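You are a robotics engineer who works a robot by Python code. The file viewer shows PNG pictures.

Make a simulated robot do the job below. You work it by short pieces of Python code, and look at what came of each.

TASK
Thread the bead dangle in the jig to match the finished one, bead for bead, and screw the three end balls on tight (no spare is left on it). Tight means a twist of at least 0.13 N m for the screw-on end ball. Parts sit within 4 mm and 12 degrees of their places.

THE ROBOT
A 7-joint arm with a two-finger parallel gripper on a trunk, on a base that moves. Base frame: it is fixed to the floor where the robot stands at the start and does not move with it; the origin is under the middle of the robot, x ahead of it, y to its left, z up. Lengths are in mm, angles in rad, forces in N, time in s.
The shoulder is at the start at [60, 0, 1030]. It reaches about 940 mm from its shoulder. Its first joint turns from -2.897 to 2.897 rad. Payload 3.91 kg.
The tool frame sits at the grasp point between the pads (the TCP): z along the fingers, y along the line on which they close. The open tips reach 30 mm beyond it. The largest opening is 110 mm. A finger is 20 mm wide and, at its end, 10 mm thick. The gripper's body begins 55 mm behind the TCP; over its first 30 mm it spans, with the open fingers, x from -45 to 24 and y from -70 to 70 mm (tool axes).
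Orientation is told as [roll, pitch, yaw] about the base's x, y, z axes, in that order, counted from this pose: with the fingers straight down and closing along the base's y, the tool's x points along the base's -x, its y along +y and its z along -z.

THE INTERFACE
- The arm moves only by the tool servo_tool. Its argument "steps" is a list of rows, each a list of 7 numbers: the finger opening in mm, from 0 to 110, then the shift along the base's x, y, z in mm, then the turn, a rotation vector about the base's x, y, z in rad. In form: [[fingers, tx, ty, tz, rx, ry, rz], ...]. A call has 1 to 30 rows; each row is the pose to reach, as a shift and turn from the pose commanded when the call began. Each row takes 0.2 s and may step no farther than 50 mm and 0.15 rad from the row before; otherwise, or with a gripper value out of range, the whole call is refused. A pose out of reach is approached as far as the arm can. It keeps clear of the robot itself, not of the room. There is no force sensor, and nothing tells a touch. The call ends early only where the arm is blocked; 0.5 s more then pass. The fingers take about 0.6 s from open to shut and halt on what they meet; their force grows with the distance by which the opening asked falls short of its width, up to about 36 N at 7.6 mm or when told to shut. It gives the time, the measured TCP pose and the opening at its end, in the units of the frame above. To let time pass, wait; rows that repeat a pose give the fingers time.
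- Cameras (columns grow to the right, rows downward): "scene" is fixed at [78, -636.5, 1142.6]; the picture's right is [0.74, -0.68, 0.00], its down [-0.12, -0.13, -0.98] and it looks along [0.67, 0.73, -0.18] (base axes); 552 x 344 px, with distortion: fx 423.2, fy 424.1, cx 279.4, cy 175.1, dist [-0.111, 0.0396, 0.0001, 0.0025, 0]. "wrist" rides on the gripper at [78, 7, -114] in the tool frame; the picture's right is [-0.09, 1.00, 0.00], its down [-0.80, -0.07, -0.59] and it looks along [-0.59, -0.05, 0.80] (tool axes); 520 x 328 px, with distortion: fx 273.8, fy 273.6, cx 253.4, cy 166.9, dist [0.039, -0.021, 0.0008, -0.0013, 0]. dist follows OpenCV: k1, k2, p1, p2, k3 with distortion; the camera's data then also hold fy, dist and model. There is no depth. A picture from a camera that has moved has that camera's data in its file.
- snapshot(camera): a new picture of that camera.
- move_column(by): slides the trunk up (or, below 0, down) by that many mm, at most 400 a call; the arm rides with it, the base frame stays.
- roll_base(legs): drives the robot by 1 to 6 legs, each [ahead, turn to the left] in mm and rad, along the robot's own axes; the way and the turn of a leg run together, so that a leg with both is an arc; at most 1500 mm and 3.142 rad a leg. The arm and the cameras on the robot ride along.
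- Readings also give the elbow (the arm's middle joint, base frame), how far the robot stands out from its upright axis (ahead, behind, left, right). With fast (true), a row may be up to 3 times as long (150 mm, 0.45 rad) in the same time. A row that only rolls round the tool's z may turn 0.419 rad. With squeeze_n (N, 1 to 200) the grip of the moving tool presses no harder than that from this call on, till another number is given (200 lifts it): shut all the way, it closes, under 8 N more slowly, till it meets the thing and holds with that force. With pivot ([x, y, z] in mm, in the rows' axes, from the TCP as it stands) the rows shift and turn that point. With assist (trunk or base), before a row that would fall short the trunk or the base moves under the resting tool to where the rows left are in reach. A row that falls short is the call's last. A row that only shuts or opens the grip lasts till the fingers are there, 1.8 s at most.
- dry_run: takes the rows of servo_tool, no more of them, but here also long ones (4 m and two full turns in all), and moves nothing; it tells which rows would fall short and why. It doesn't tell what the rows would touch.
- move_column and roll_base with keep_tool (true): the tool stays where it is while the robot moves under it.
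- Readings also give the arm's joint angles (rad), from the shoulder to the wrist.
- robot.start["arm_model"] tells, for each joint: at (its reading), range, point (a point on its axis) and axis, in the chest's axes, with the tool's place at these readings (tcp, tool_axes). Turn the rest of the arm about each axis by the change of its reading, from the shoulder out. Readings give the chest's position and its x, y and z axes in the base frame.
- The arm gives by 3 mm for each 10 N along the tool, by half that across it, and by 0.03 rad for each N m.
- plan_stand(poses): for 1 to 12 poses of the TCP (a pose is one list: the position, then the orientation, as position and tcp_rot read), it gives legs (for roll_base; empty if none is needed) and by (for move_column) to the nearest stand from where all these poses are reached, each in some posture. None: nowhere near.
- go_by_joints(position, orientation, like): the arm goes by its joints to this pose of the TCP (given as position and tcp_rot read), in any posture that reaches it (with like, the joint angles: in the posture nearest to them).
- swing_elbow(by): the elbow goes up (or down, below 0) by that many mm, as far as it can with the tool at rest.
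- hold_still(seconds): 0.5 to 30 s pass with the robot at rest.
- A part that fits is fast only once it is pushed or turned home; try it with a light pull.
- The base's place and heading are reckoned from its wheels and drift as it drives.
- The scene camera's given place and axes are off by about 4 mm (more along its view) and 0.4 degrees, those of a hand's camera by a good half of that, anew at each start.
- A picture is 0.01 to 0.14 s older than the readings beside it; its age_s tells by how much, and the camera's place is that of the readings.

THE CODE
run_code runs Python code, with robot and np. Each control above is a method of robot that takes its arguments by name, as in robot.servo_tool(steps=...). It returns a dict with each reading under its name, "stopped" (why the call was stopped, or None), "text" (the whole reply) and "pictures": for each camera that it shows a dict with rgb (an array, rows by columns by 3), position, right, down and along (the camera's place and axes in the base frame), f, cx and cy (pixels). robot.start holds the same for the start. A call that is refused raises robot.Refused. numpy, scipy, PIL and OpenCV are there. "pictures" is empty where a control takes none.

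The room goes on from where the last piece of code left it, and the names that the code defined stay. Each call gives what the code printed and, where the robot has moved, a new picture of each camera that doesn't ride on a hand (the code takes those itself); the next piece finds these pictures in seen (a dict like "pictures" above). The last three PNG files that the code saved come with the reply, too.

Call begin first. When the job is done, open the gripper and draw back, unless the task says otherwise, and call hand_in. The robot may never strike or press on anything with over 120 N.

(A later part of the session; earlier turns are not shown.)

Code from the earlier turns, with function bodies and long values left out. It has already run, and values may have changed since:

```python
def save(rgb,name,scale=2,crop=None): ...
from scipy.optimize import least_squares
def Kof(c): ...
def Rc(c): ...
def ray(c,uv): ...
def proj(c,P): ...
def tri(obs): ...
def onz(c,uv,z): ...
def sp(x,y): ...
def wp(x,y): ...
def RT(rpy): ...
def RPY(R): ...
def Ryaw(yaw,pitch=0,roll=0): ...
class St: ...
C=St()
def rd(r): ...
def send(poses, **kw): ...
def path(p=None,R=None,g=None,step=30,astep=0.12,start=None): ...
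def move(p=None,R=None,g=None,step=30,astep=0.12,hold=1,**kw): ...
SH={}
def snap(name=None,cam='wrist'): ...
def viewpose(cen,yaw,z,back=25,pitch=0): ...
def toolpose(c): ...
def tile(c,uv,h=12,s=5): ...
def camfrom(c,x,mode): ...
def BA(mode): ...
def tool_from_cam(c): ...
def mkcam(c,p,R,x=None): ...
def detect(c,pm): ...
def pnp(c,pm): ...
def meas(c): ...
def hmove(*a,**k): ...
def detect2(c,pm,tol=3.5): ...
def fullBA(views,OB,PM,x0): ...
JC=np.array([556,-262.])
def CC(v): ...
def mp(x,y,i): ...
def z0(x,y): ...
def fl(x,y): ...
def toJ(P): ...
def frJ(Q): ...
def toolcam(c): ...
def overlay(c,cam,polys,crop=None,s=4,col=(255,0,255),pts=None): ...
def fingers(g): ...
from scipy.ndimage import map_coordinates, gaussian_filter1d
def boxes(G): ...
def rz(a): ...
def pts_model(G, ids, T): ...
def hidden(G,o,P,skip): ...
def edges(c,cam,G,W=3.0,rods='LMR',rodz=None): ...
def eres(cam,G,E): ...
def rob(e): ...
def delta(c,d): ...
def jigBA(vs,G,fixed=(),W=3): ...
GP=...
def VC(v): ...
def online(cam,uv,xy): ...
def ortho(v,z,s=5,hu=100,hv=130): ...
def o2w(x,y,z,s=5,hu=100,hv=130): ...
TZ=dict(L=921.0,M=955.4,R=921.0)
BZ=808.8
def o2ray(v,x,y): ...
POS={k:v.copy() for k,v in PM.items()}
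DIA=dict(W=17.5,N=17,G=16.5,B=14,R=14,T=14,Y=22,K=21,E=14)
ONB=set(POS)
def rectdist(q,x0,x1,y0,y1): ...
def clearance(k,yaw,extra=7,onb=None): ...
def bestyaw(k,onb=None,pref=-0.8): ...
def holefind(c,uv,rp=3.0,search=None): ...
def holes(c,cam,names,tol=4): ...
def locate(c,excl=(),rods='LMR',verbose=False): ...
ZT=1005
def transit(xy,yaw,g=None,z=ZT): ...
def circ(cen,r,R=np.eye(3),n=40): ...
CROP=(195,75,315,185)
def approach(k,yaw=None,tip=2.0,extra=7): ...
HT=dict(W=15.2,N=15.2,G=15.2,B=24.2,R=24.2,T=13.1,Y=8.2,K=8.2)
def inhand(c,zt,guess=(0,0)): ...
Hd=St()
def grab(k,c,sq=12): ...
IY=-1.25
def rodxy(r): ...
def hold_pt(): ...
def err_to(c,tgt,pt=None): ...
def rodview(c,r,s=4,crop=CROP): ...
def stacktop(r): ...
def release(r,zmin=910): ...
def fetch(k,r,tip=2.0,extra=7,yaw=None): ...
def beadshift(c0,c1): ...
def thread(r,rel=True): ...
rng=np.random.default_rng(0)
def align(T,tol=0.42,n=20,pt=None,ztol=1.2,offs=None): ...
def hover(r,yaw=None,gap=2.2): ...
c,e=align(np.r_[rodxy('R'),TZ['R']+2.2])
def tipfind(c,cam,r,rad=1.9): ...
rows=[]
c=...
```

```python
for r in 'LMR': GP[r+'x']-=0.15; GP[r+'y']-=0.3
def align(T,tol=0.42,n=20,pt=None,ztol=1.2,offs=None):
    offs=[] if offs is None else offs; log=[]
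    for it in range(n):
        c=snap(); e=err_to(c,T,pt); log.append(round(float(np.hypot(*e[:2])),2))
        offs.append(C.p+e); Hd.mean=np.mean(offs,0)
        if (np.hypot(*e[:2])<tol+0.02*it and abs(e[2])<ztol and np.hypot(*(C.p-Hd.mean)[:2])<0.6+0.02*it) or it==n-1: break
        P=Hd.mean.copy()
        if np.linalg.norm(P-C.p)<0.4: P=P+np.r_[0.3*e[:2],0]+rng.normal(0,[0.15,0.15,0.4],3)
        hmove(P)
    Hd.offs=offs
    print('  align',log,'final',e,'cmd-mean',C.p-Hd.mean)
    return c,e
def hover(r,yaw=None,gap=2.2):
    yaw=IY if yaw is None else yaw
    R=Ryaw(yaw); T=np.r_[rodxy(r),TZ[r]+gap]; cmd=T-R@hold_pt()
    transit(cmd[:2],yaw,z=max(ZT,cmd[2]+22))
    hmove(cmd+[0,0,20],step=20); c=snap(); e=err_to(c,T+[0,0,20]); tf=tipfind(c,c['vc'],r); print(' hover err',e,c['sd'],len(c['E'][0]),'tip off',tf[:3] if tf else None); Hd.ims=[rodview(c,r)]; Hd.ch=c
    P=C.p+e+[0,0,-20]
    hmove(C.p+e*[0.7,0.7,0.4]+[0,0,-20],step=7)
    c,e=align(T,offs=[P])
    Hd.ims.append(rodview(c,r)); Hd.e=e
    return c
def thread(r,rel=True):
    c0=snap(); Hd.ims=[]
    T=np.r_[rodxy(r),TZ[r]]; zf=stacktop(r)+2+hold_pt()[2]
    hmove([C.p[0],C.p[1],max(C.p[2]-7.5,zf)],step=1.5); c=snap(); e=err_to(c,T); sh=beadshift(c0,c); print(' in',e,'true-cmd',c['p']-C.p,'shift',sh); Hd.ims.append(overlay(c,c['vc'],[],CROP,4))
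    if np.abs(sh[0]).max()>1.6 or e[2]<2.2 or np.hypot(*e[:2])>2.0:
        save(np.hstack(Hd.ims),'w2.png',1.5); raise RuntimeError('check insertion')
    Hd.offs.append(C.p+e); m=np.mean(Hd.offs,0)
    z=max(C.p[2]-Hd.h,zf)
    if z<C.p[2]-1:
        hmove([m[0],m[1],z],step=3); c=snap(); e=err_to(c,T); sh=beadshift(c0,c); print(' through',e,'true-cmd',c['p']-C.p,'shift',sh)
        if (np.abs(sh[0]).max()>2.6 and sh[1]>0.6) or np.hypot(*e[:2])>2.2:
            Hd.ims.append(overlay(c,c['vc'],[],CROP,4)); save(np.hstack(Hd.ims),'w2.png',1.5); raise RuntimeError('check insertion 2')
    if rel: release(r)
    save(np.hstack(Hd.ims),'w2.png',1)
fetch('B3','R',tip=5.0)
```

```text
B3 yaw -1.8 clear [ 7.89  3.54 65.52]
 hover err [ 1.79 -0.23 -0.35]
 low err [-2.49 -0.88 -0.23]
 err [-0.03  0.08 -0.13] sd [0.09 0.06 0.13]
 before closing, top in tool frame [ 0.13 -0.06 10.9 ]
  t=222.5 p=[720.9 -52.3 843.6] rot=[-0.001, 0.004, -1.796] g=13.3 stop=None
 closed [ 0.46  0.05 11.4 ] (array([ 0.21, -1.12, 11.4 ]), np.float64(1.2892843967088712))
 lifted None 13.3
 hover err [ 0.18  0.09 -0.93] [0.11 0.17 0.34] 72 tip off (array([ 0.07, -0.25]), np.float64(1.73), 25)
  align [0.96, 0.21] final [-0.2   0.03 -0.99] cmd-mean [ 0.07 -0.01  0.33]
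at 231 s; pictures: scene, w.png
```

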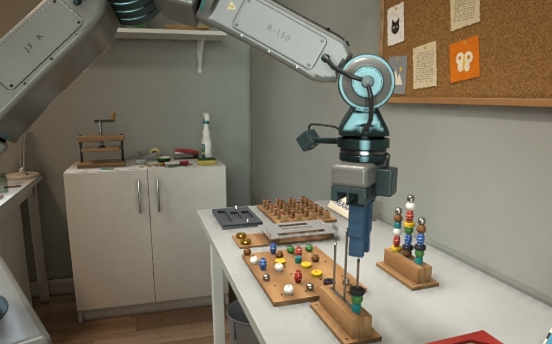

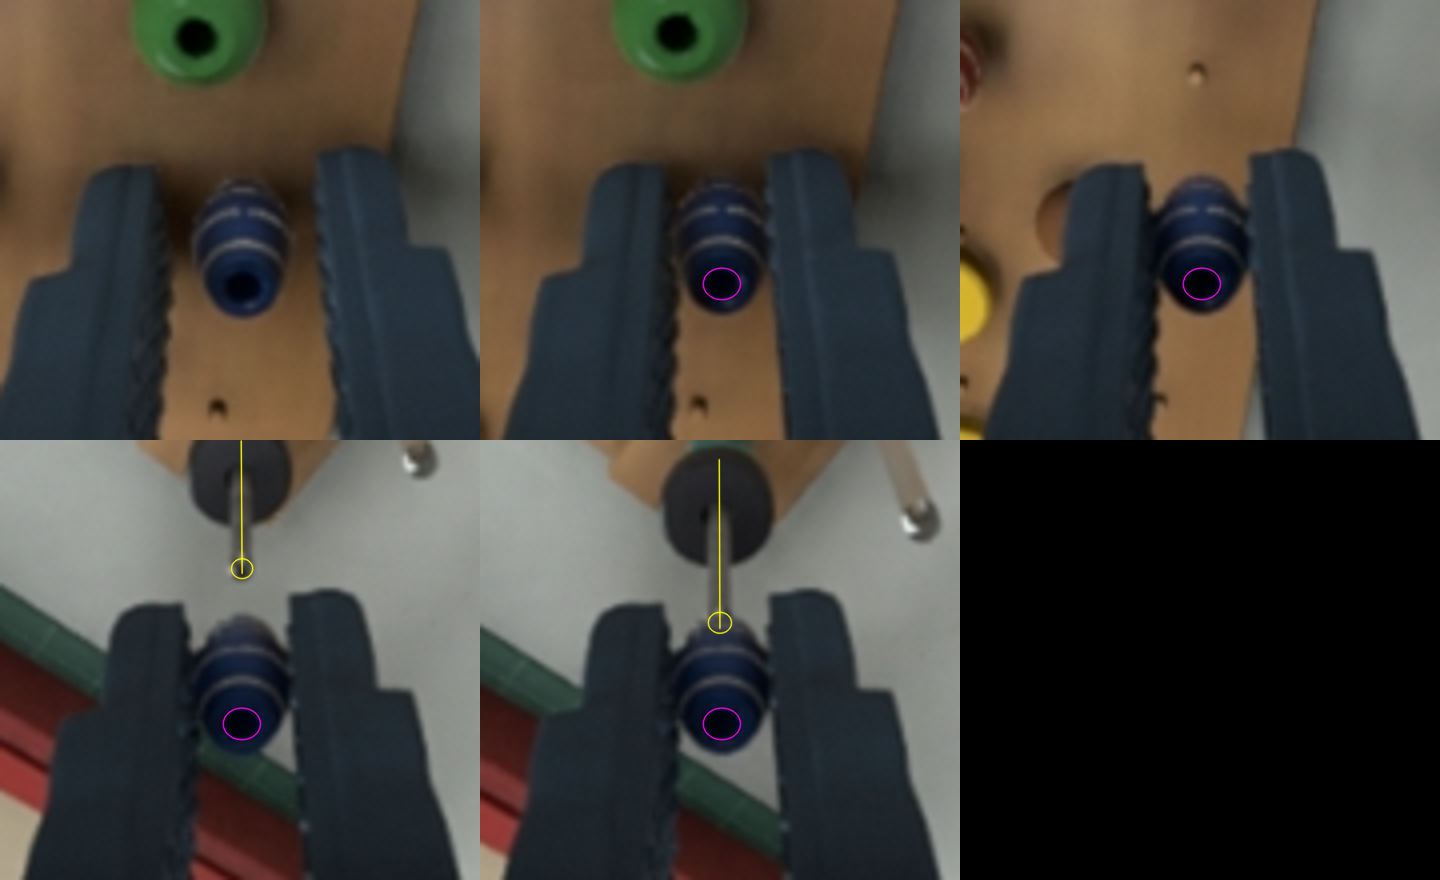

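```python
def grab(k,c,sq=12):
    q=(POS[k]-c['p'])@c['R']
    r=send([(0,C.p,C.R)]*2,squeeze_n=sq)
    c1=snap(); ONB.discard(k); locate(c1); q1=(POS[k]-c1['p'])@c1['R']; zt=q1[2]
    move(C.p+[0,0,8],step=3,hold=0); r=move(C.p+[0,0,40],step=15); c2=snap(); ih=inhand(c2,zt,(q1[0],0)); print(' top before',q,'closed',q1,'lifted',ih,'g',r['gripper_width'])
    top=np.array([q1[0],0,zt])
    if ih and np.linalg.norm(ih[0]-top)<0.8 and 0.7<ih[1]<1.15: top=(top+ih[0])/2
    Hd.k=k; Hd.top=top; Hd.g=r['gripper_width']; Hd.h=HT[k[0]]
    ov=lambda c:overlay(c,toolcam(c),[circ(Hd.top,2.5)],CROP,4)
    Hd.ims=[overlay(c,toolcam(c),[],CROP,4),ov(c1),ov(c2)]
    return c2
thread('R')
fetch('N3','R')
```

```text
in [-0.93  0.74  5.  ] true-cmd [ 1.18 -0.42  1.29] shift (array([0., 0.]), 1.0)
 through [-0.46 -0.24 29.97] true-cmd [0.99 0.38 0.52] shift (array([ 0.  , -0.25]), 0.61)
 at release [-0.66  0.07 -3.5 ]
N3 yaw -0.4 clear [ 7.73  8.37 85.4 ]
 hover err [-0.27 -3.17 -1.06]
 low err [-0.92  3.01  1.13]
 err [-0.68  0.67  0.16] sd [0.07 0.05 0.09]
 err [ 0.67 -0.74  0.24] sd [0.06 0.05 0.08]
 err [-0.12 -0.07 -1.66] sd [0.07 0.05 0.09]
 err [ 0.49 -0.8  -0.1 ] sd [0.06 0.05 0.08]
 top before [-0.77 -0.55 16.9 ] closed [-0.88 -0.32 17.39] lifted (array([-1.17, -0.01, 17.39]), np.float64(0.9586411629613651)) g 16.8
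 hover err [-1.4  -0.83 -1.24] [0.12 0.18 0.34] 69 tip off (array([ 0.02, -0.29]), np.float64(1.73), 25)
  align [1.16, 1.13, 0.48, 0.49, 0.73, 0.71, 0.85, 0.68, 0.61, 0.55] final [-0.53  0.13  0.28] cmd-mean [ 0.02  0.06 -0.3 ]
at 263 s; pictures: scene, w2.png, w.png
```

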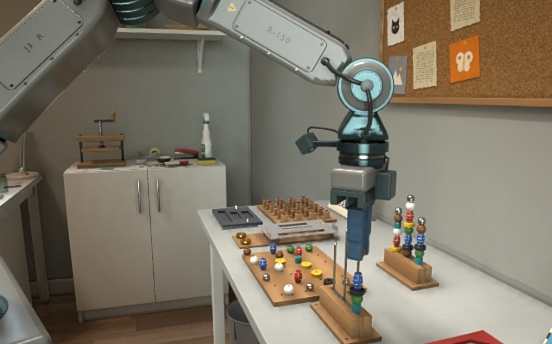

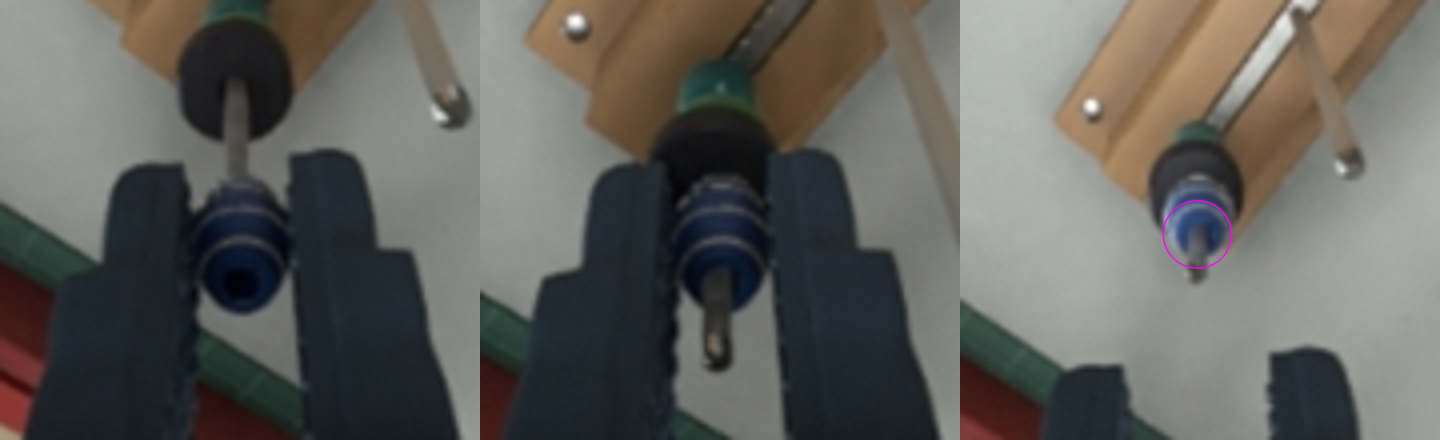

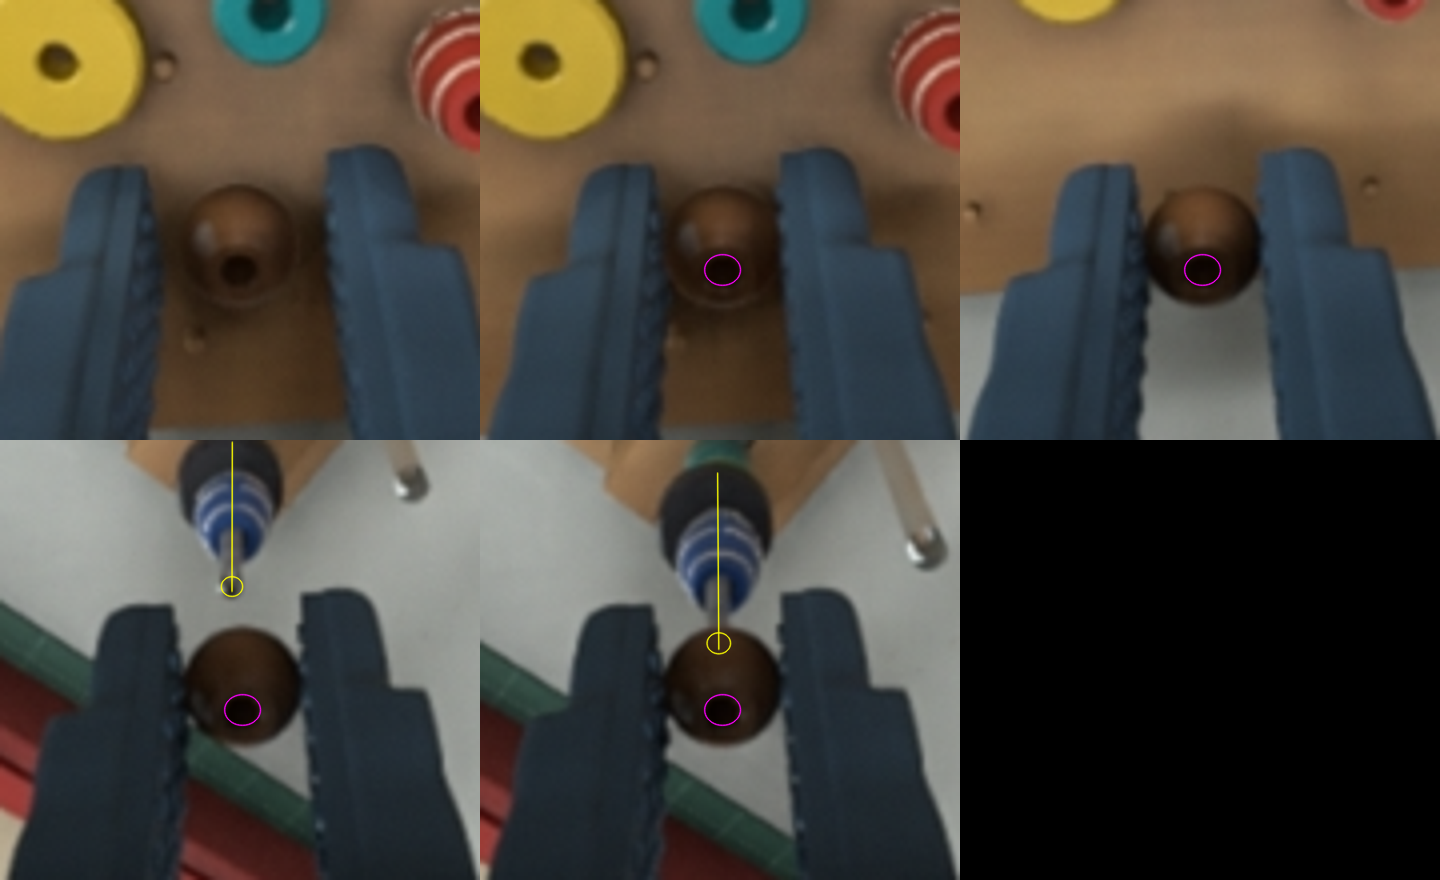

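```python
def approach(k,yaw=None,tip=2.0,extra=7,tol=0.8):
    if yaw is None: yaw,cl=bestyaw(k)
    cl=np.array(clearance(k,yaw)); print(k,'yaw',round(yaw,2),'clear',cl)
    if cl[0]>6 and cl[1]>3: extra+=2
    T=np.r_[POS[k][:2],BZ+tip+30]; g=DIA[k[0]]+extra
    offs=[np.array([-0.6,0.3,-0.8])]*2; log=[]
    transit(T[:2]+offs[0][:2],yaw,g)
    def look(dz):
        c=snap(); p,R=locate(c); e=T+[0,0,dz]-(p+R@[0,0,25]+[0,0,25]); offs.append(C.p+e-T-[0,0,dz]); log.append(e.round(1).tolist()); return c,e
    move(T+offs[0]+[0,0,50],step=30,hold=0); hmove(T+offs[0]+[0,0,33],step=9); look(33)
    hmove(T+np.mean(offs,0)+[0,0,4],step=8); look(4)
    hmove(T+np.mean(offs,0),step=2)
    for it in range(8):
        c,e=look(0)
        if np.hypot(*e[:2])<tol+0.05*it and abs(e[2])<0.9 or it==7: break
        P=T+np.mean(offs[2:],0)
        if np.linalg.norm(P-C.p)<0.5: P=P+0.4*e
        hmove(P)
    print(' approach',log)
    return c
thread('R')
fetch('Y2','L',tip=1.8)
```

```text
in [0.67 0.56 6.39] true-cmd [ 0.24 -0.67  1.03] shift (array([0., 0.]), 0.99)
 through [ 0.24  1.04 21.  ] true-cmd [ 0.62 -1.12 -1.1 ] shift (array([-0.25,  1.  ]), 0.42)
 at release [ 0.23  1.05 -0.91]
Y2 yaw -1.3 clear [10.67  2.72 23.56]
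 approach [[1.4, -0.2, -0.8], [0.8, -1.2, -0.4], [0.3, -0.0, 0.6]]
 top before [-0.12  0.32 22.94] closed [-0.26  0.08 22.91] lifted (array([-0.67, -0.38, 22.91]), np.float64(0.819629161914871)) g 20.1
 hover err [-3.09 -0.83 -0.86] [0.14 0.16 0.29] 126 tip off (array([-0.4 ,  0.22]), np.float64(2.13), 23)
  align [1.63, 1.26, 1.23, 0.42] final [-0.4   0.13  0.22] cmd-mean [0.25 0.   0.03]
at 285 s; pictures: scene, w2.png, w.png
```

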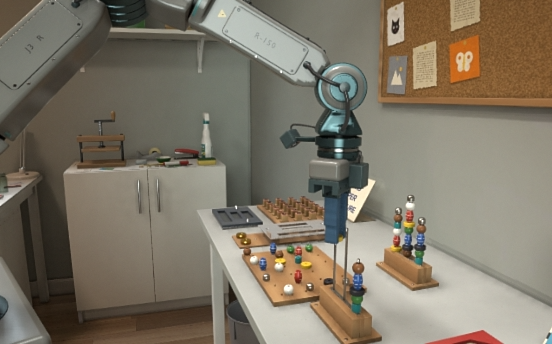

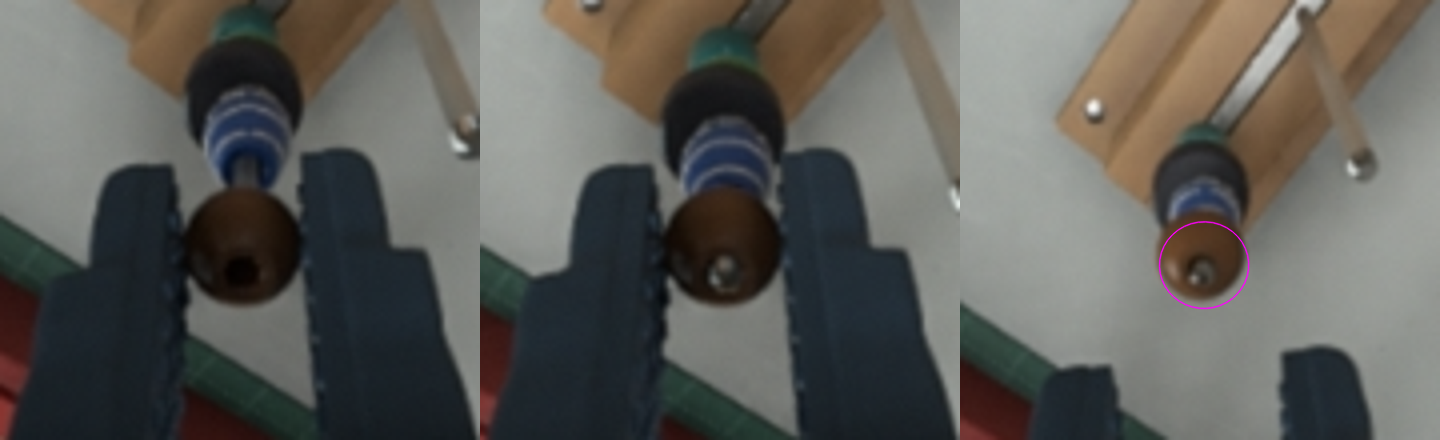

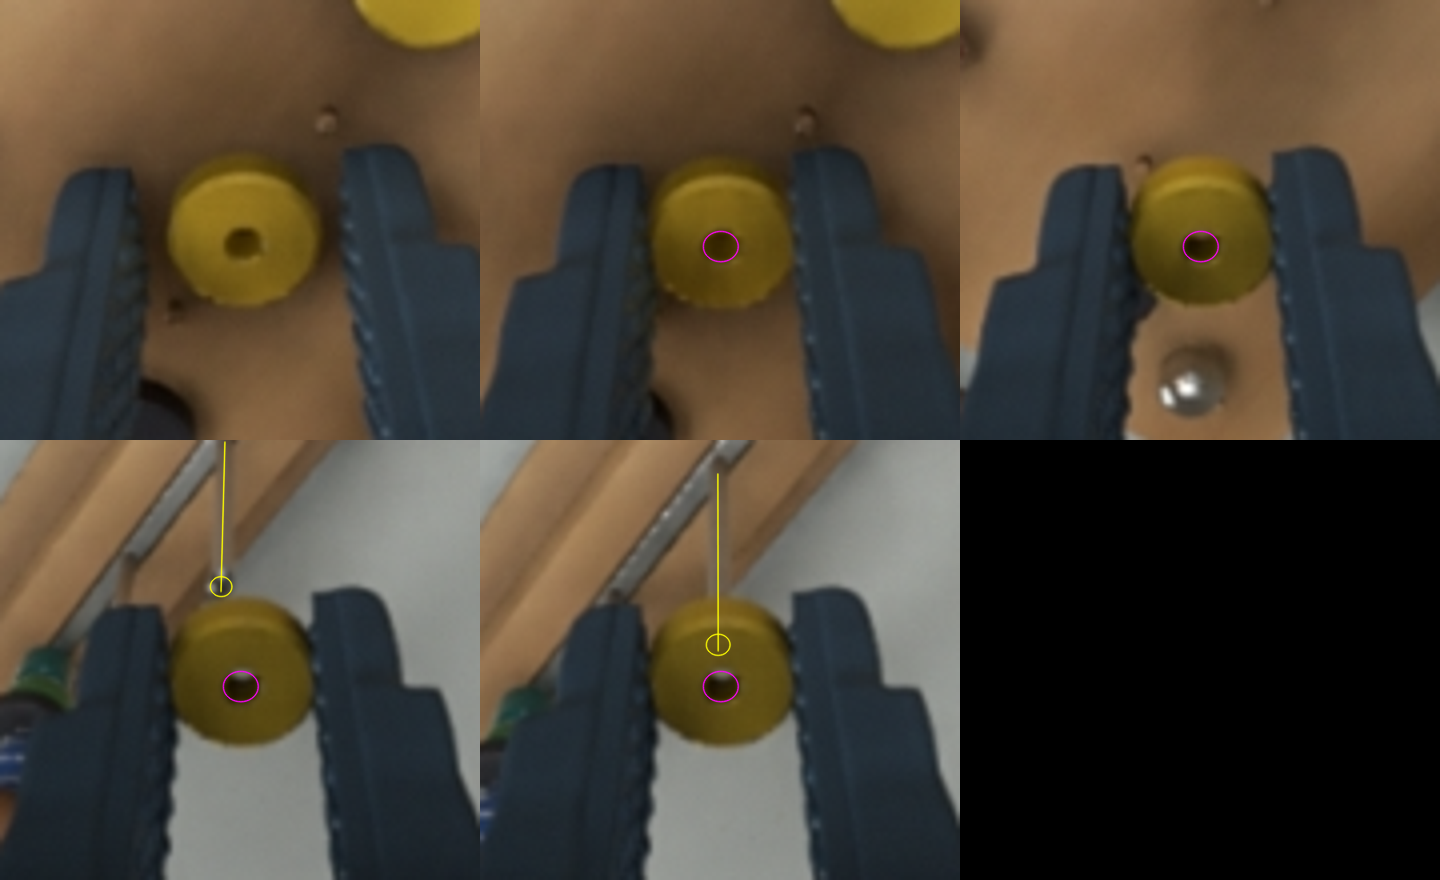

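```python
thread('L')
fetch('R1','L',tip=5.0)
```

```text
in [0.   0.9  4.98] true-cmd [ 1.04 -0.03  0.73] shift (array([ 0.  , -0.25]), 0.94)
 through [ 0.16  0.95 13.04] true-cmd [ 1.07 -0.23  0.87] shift (array([0.25, 0.5 ]), 0.79)
 at release [  1.43   0.34 -42.24]
R1 yaw -1.15 clear [13.41  3.84 20.02]
 approach [[-0.6, -1.4, 0.5], [-0.3, 1.7, -0.2], [-0.0, -0.2, -0.0]]
 top before [-0.12 -0.07 10.77] closed [-0.23 -0.38 10.51] lifted None g 13.6
 hover err [-0.4  -0.7  -0.19] [0.14 0.16 0.29] 133 tip off (array([-0.32,  0.43]), np.float64(2.19), 25)
  align [0.72, 0.83, 0.84, 0.52, 0.76, 0.78, 1.11, 0.25] final [ 0.22 -0.12  0.01] cmd-mean [-0.14  0.09  0.09]
at 311 s; pictures: scene, w2.png, w.png
```

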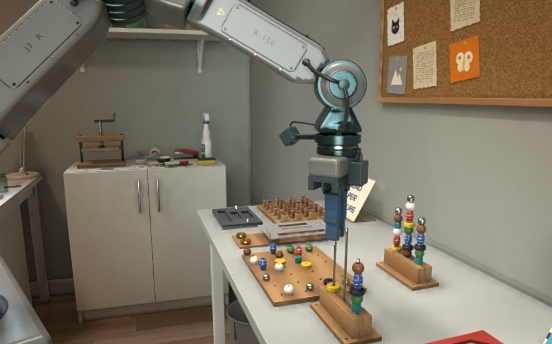

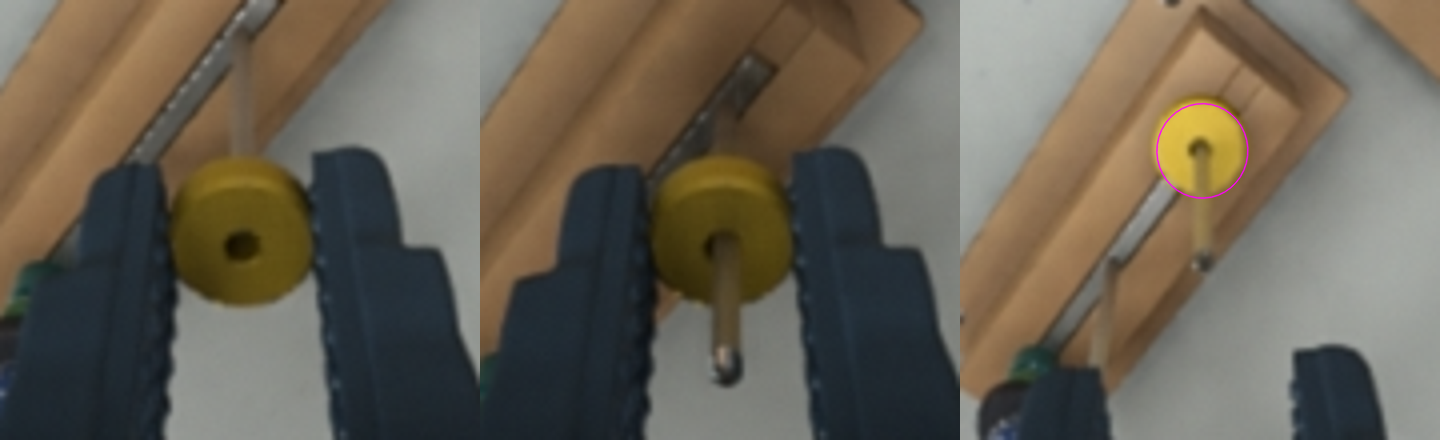

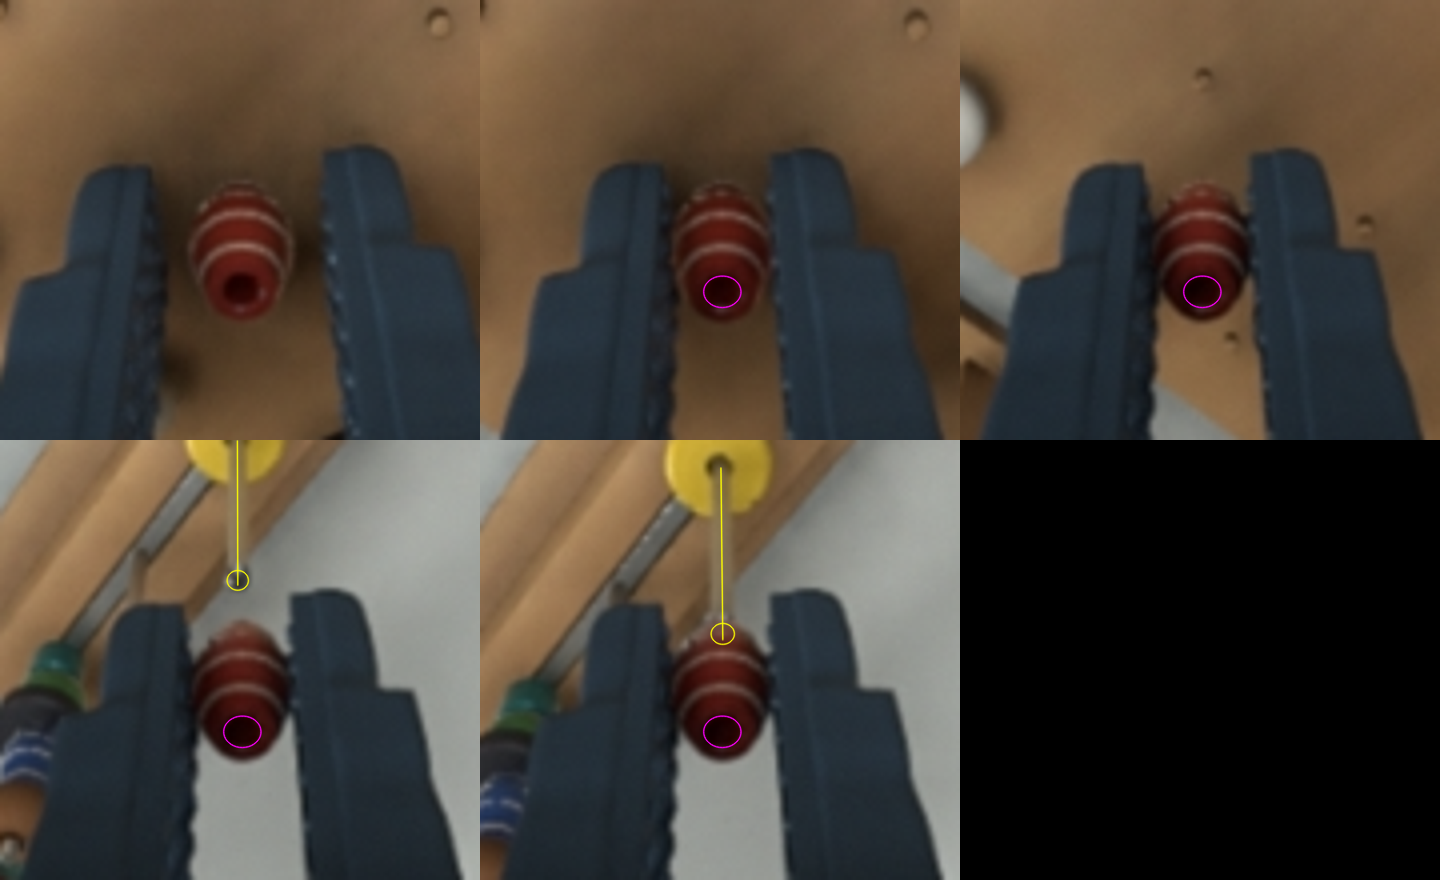

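```python
thread('L')
for k in sorted(ONB): print(k,*bestyaw(k))
```

```text
in [1.35 0.02 4.46] true-cmd [-0.49 -0.45  0.98] shift (array([0., 0.]), 1.0)
 through [-0.68 -0.36 29.53] true-cmd [ 1.33 -0.    0.1 ] shift (array([ 0.25, -0.25]), 0.44)
 at release [ -1.31   0.92 -30.75]
B1 -1.0000000000000049 [ 7.72  4.09 98.9 ]
B2 -1.4000000000000035 [  7.25   3.93 170.45]
E1 0.39999999999999014 [25.69  2.75 61.24]
E2 -0.25000000000000755 [ 21.46   2.69 -11.  ]
E3 -0.20000000000000773 [ 4.29 -1.46 10.33]
G1 0.4999999999999898 [  4.16   3.7  142.07]
G2 0.049999999999991385 [17.73  2.88 95.15]
K1 -2.35 [-2.34  8.17 18.68]
N1 -0.8500000000000054 [ 20.21   2.59 181.27]
N2 -2.2000000000000006 [  7.02   3.57 152.24]
R2 -2.0000000000000013 [  7.31   3.73 103.1 ]
T2 -1.9500000000000015 [  3.81   2.81 104.45]
W1 -1.3000000000000038 [ 9.98 -1.7  19.88]
W2 -0.05000000000000826 [ 4.14  4.13 87.25]
W3 0.5499999999999896 [  7.12   0.83 131.59]
Y1 -1.550000000000003 [  4.78   4.16 126.9 ]
Y3 -1.8500000000000019 [11.05  3.13 91.35]
at 319 s; pictures: scene, w2.png
```

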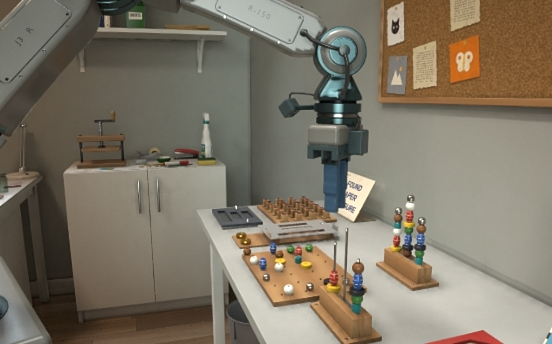

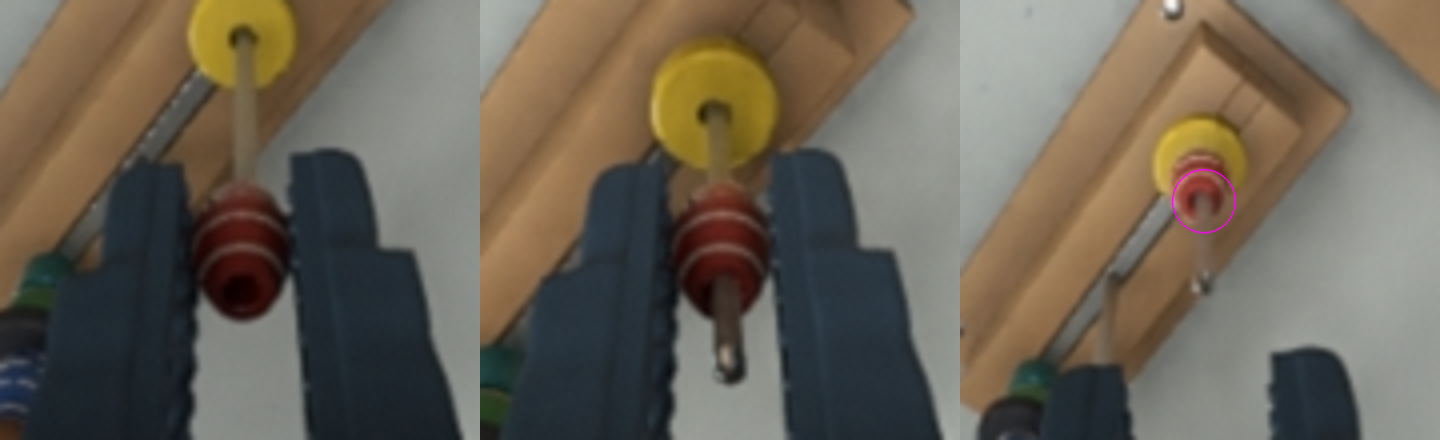

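```python
fetch('W2','L')
```

```text
W2 yaw -0.05 clear [ 4.14  4.13 87.25]
 approach [[-1.6, 1.1, 0.6], [1.4, 1.1, 0.4], [-0.5, -0.7, 0.2], [0.7, -0.6, 0.8], [0.1, 0.1, -0.3]]
 top before [-0.14  0.08 17.11] closed [-0.53  0.49 16.76] lifted (array([-1.02,  0.24, 16.76]), np.float64(0.8692860009310832)) g 15.7
 hover err [-0.75 -0.64 -0.39] [0.14 0.16 0.29] 133 tip off (array([-0.4 ,  0.32]), np.float64(2.15), 25)
  align [0.88, 0.9, 0.45] final [-0.01 -0.45 -0.22] cmd-mean [-0.03  0.48  0.64]
at 337 s; pictures: scene, w.png
```

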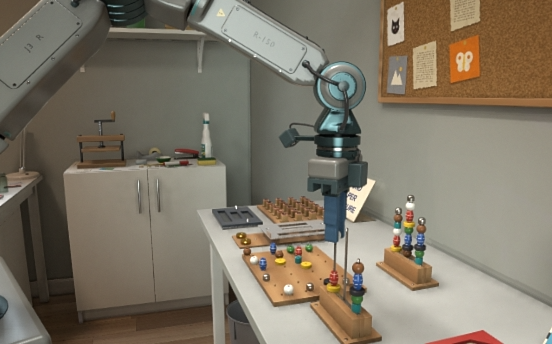

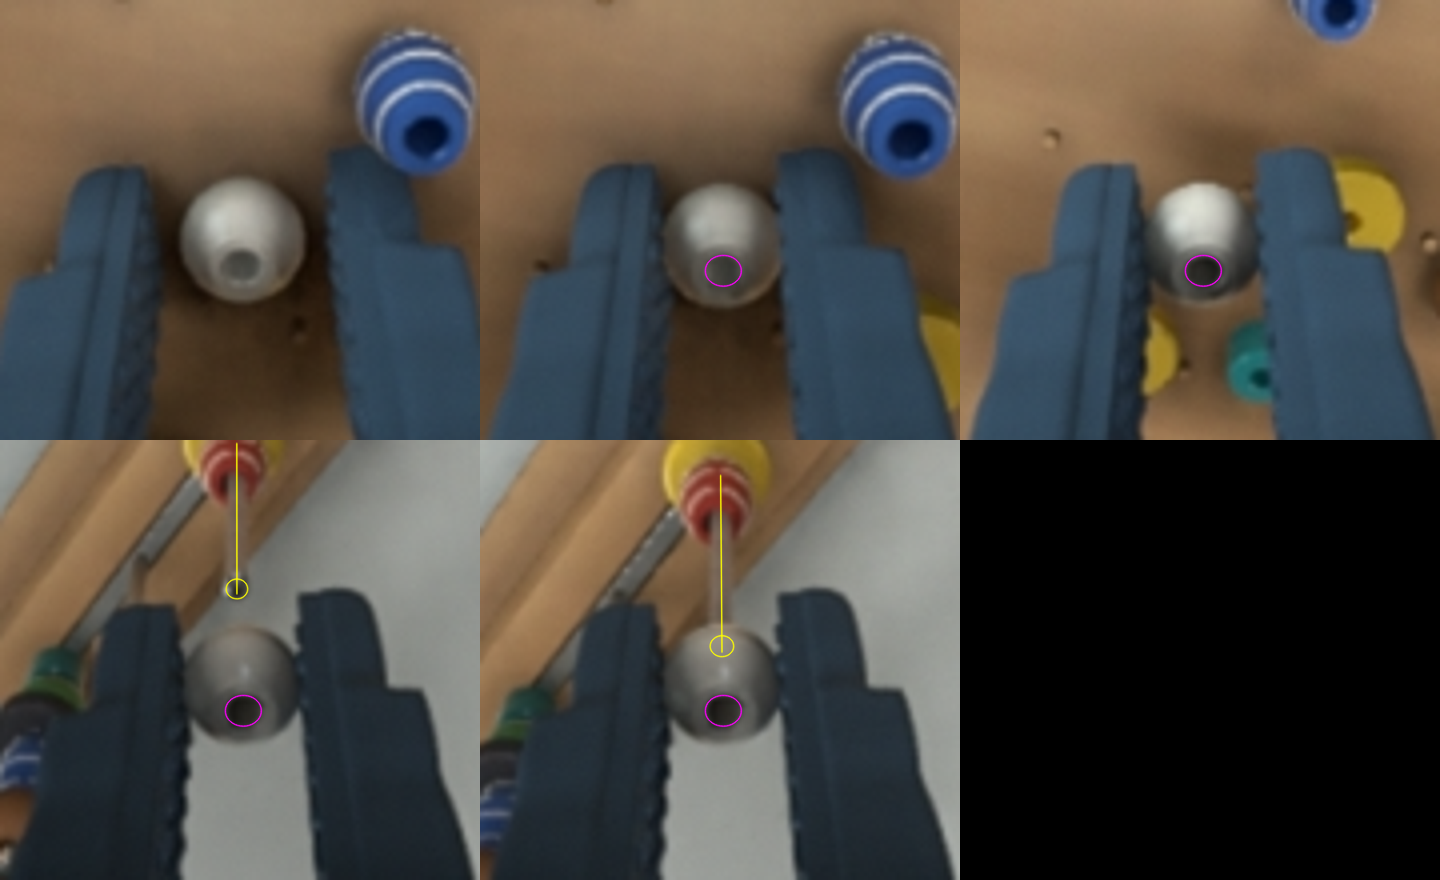

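```python
thread('L')
fetch('T2','L',tip=3.0,extra=6.5)
```

```text
in [-1.03  0.02  5.57] true-cmd [ 1.29 -0.31  0.46] shift (array([0., 0.]), 1.0)
 through [-0.45  0.66 20.27] true-cmd [ 0.86 -0.59  0.96] shift (array([0.25, 0.25]), 0.84)
 at release [ 0.2  -0.15 -8.13]
T2 yaw -1.95 clear [  3.81   2.81 104.45]
 approach [[-0.1, 0.6, -1.6], [-0.4, 0.2, -0.1], [-0.6, -0.3, 0.9]]
 top before [-0.49 -0.5  19.  ] closed [-0.76 -0.59 18.63] lifted None g 12.4
 hover err [ 0.02  0.95 -1.06] [0.14 0.16 0.3 ] 124 tip off (array([-0.19,  0.  ]), np.float64(2.11), 23)
  align [1.41, 0.71, 0.34] final [ 0.04  0.34 -0.16] cmd-mean [ 0.05 -0.01  0.15]
at 361 s; pictures: scene, w2.png, w.png
```

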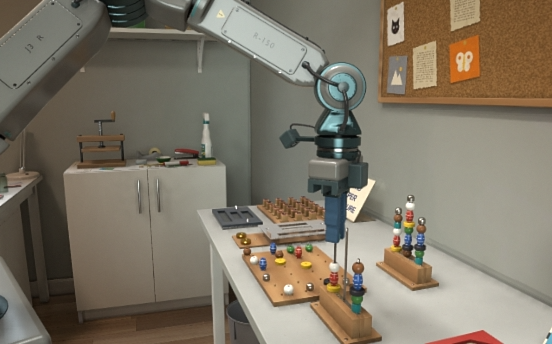

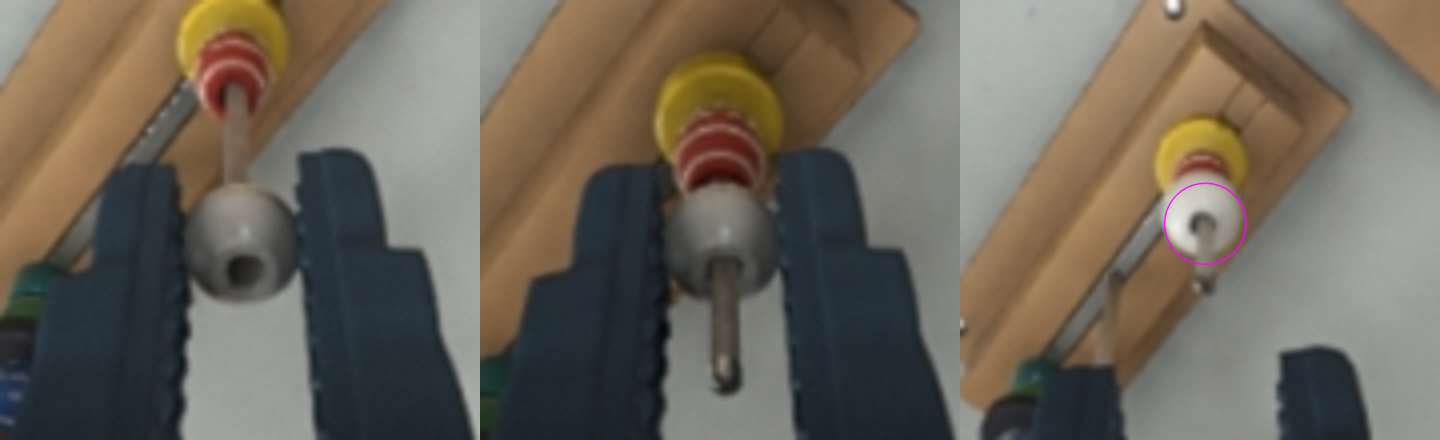

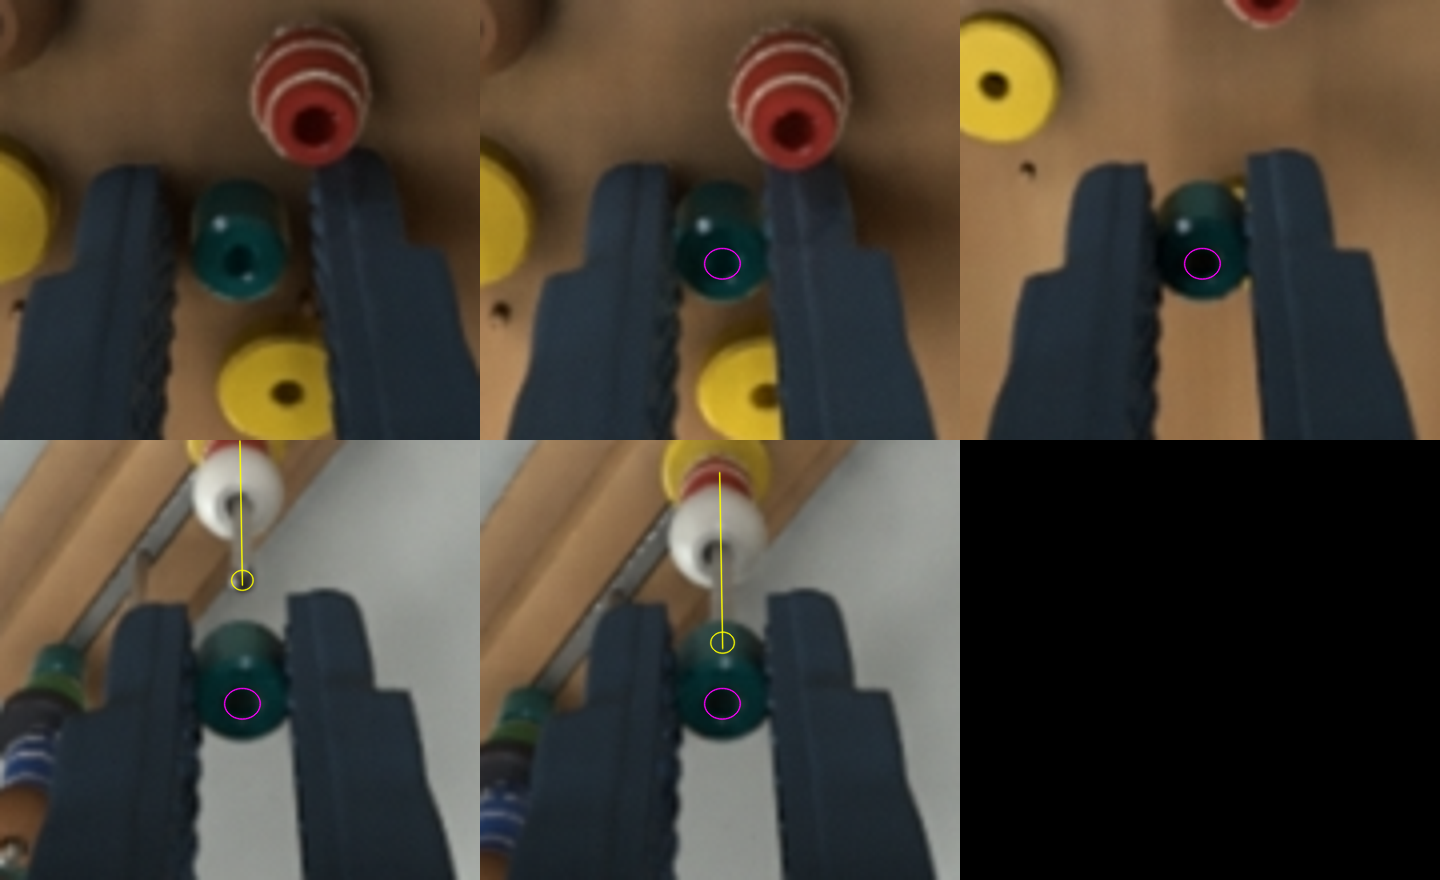

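```python
thread('L')
fetch('N1','L',tip=2.5)
```

```text
in [ 0.6  -0.09  5.96] true-cmd [ 0.08 -0.95  0.56] shift (array([0.25, 0.  ]), 0.98)
 through [ 0.11 -0.38 20.82] true-cmd [ 0.46 -0.67 -1.19] shift (array([-0.25, -3.75]), 0.54)
 at release [-0.72 -1.   -2.99]
N1 yaw -0.85 clear [ 20.21   2.59 181.27]
 approach [[1.6, -0.6, -0.9], [-0.5, -0.3, 0.3], [-0.6, 0.7, 0.0], [-0.1, 0.3, -0.2]]
 top before [ 0.28  0.07 17.34] closed [ 0.15 -0.21 17.14] lifted (array([-0.14, -0.09, 17.14]), np.float64(0.9449820149371139)) g 16.2
 hover err [0.26 1.11 1.63] [0.14 0.16 0.28] 124 tip off (array([-0.11,  1.06]), np.float64(2.21), 23)
  align [0.33] final [ 0.19 -0.26 -0.76] cmd-mean [-0.13 -0.03 -0.11]
at 384 s; pictures: scene, w2.png, w.png
```

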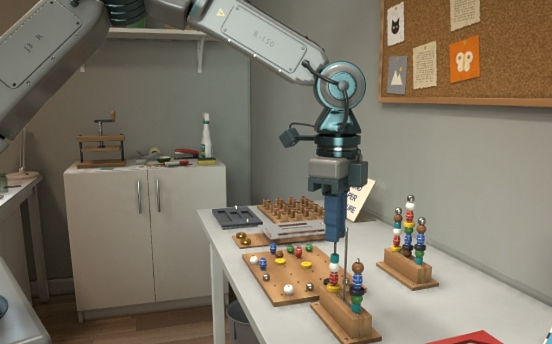

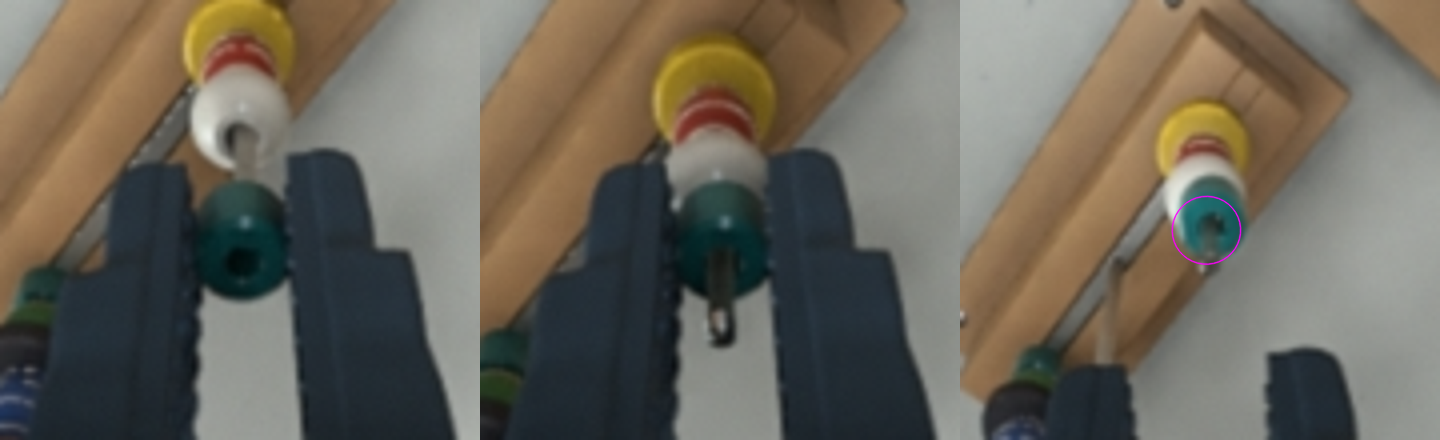

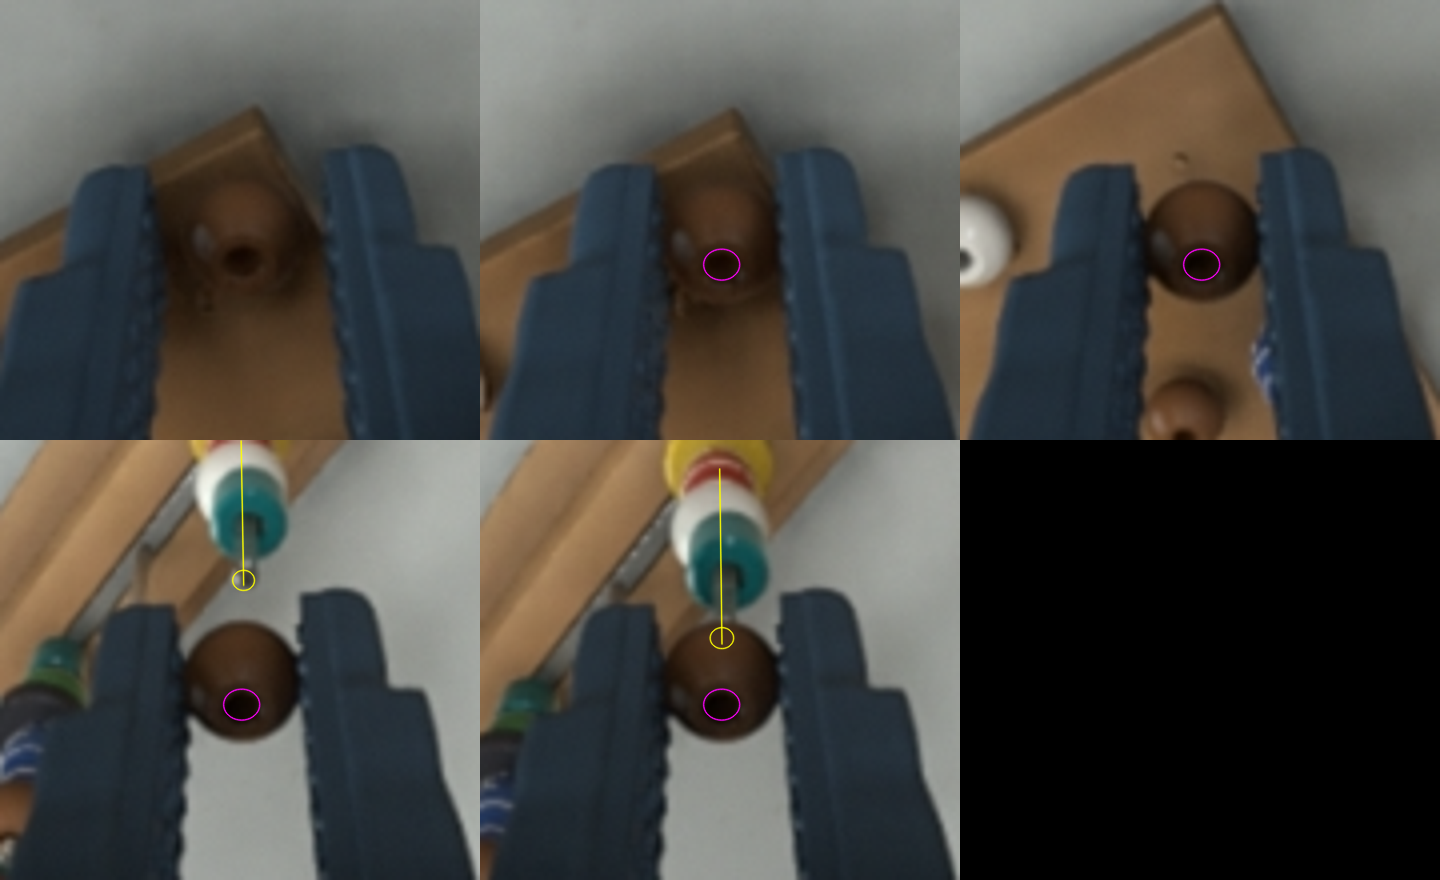

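```python
for r in 'LMR': GP[r+'x']+=0.15; GP[r+'y']+=0.4
c,e=align(np.r_[rodxy('L'),TZ['L']+2.2],offs=[o+[0.15,0.4,0] for o in Hd.offs])
thread('L')
hmove(*viewpose(JC,-0.42,1005,15)); c=snap(); locate(c,rods='',verbose=True)
print([ (lambda t:(t[0],t[1],t[2]) if t else None)(tipfind(c,c['vc'],r)) for r in 'LMR'])
save(overlay(c,c['vc'],[circ([*rodxy(r),TZ[r]-2],1.8) for r in 'LMR'],(160,30,360,170),6),'w.png',1)
```

```text
align [0.38] final [ 0.35  0.15 -0.77] cmd-mean [-0.31 -0.34  0.19]
 in [-0.69  0.44  3.37] true-cmd [ 0.6  -0.7   1.28] shift (array([0., 0.]), 1.0)
 through [ 0.03 -0.79 19.03] true-cmd [-0.18  0.17  0.82] shift (array([0.25, 0.75]), 0.32)
 at release [ 0.03 -0.79 -2.88]
  locate: edges 157 holes 2 d [ 0.38 -0.56 -0.11 -0.51 -0.26  0.2 ] sd [0.16 0.16 0.23] true-cmd [ 1.52 -2.01  0.13]
[(array([1.03, 0.43]), np.float64(2.4), 22), (array([0.2 , 0.18]), np.float64(1.76), 25), (array([ 0.36, -1.55]), np.float64(1.9), 22)]
at 393 s; pictures: scene, w2.png, w.png
```

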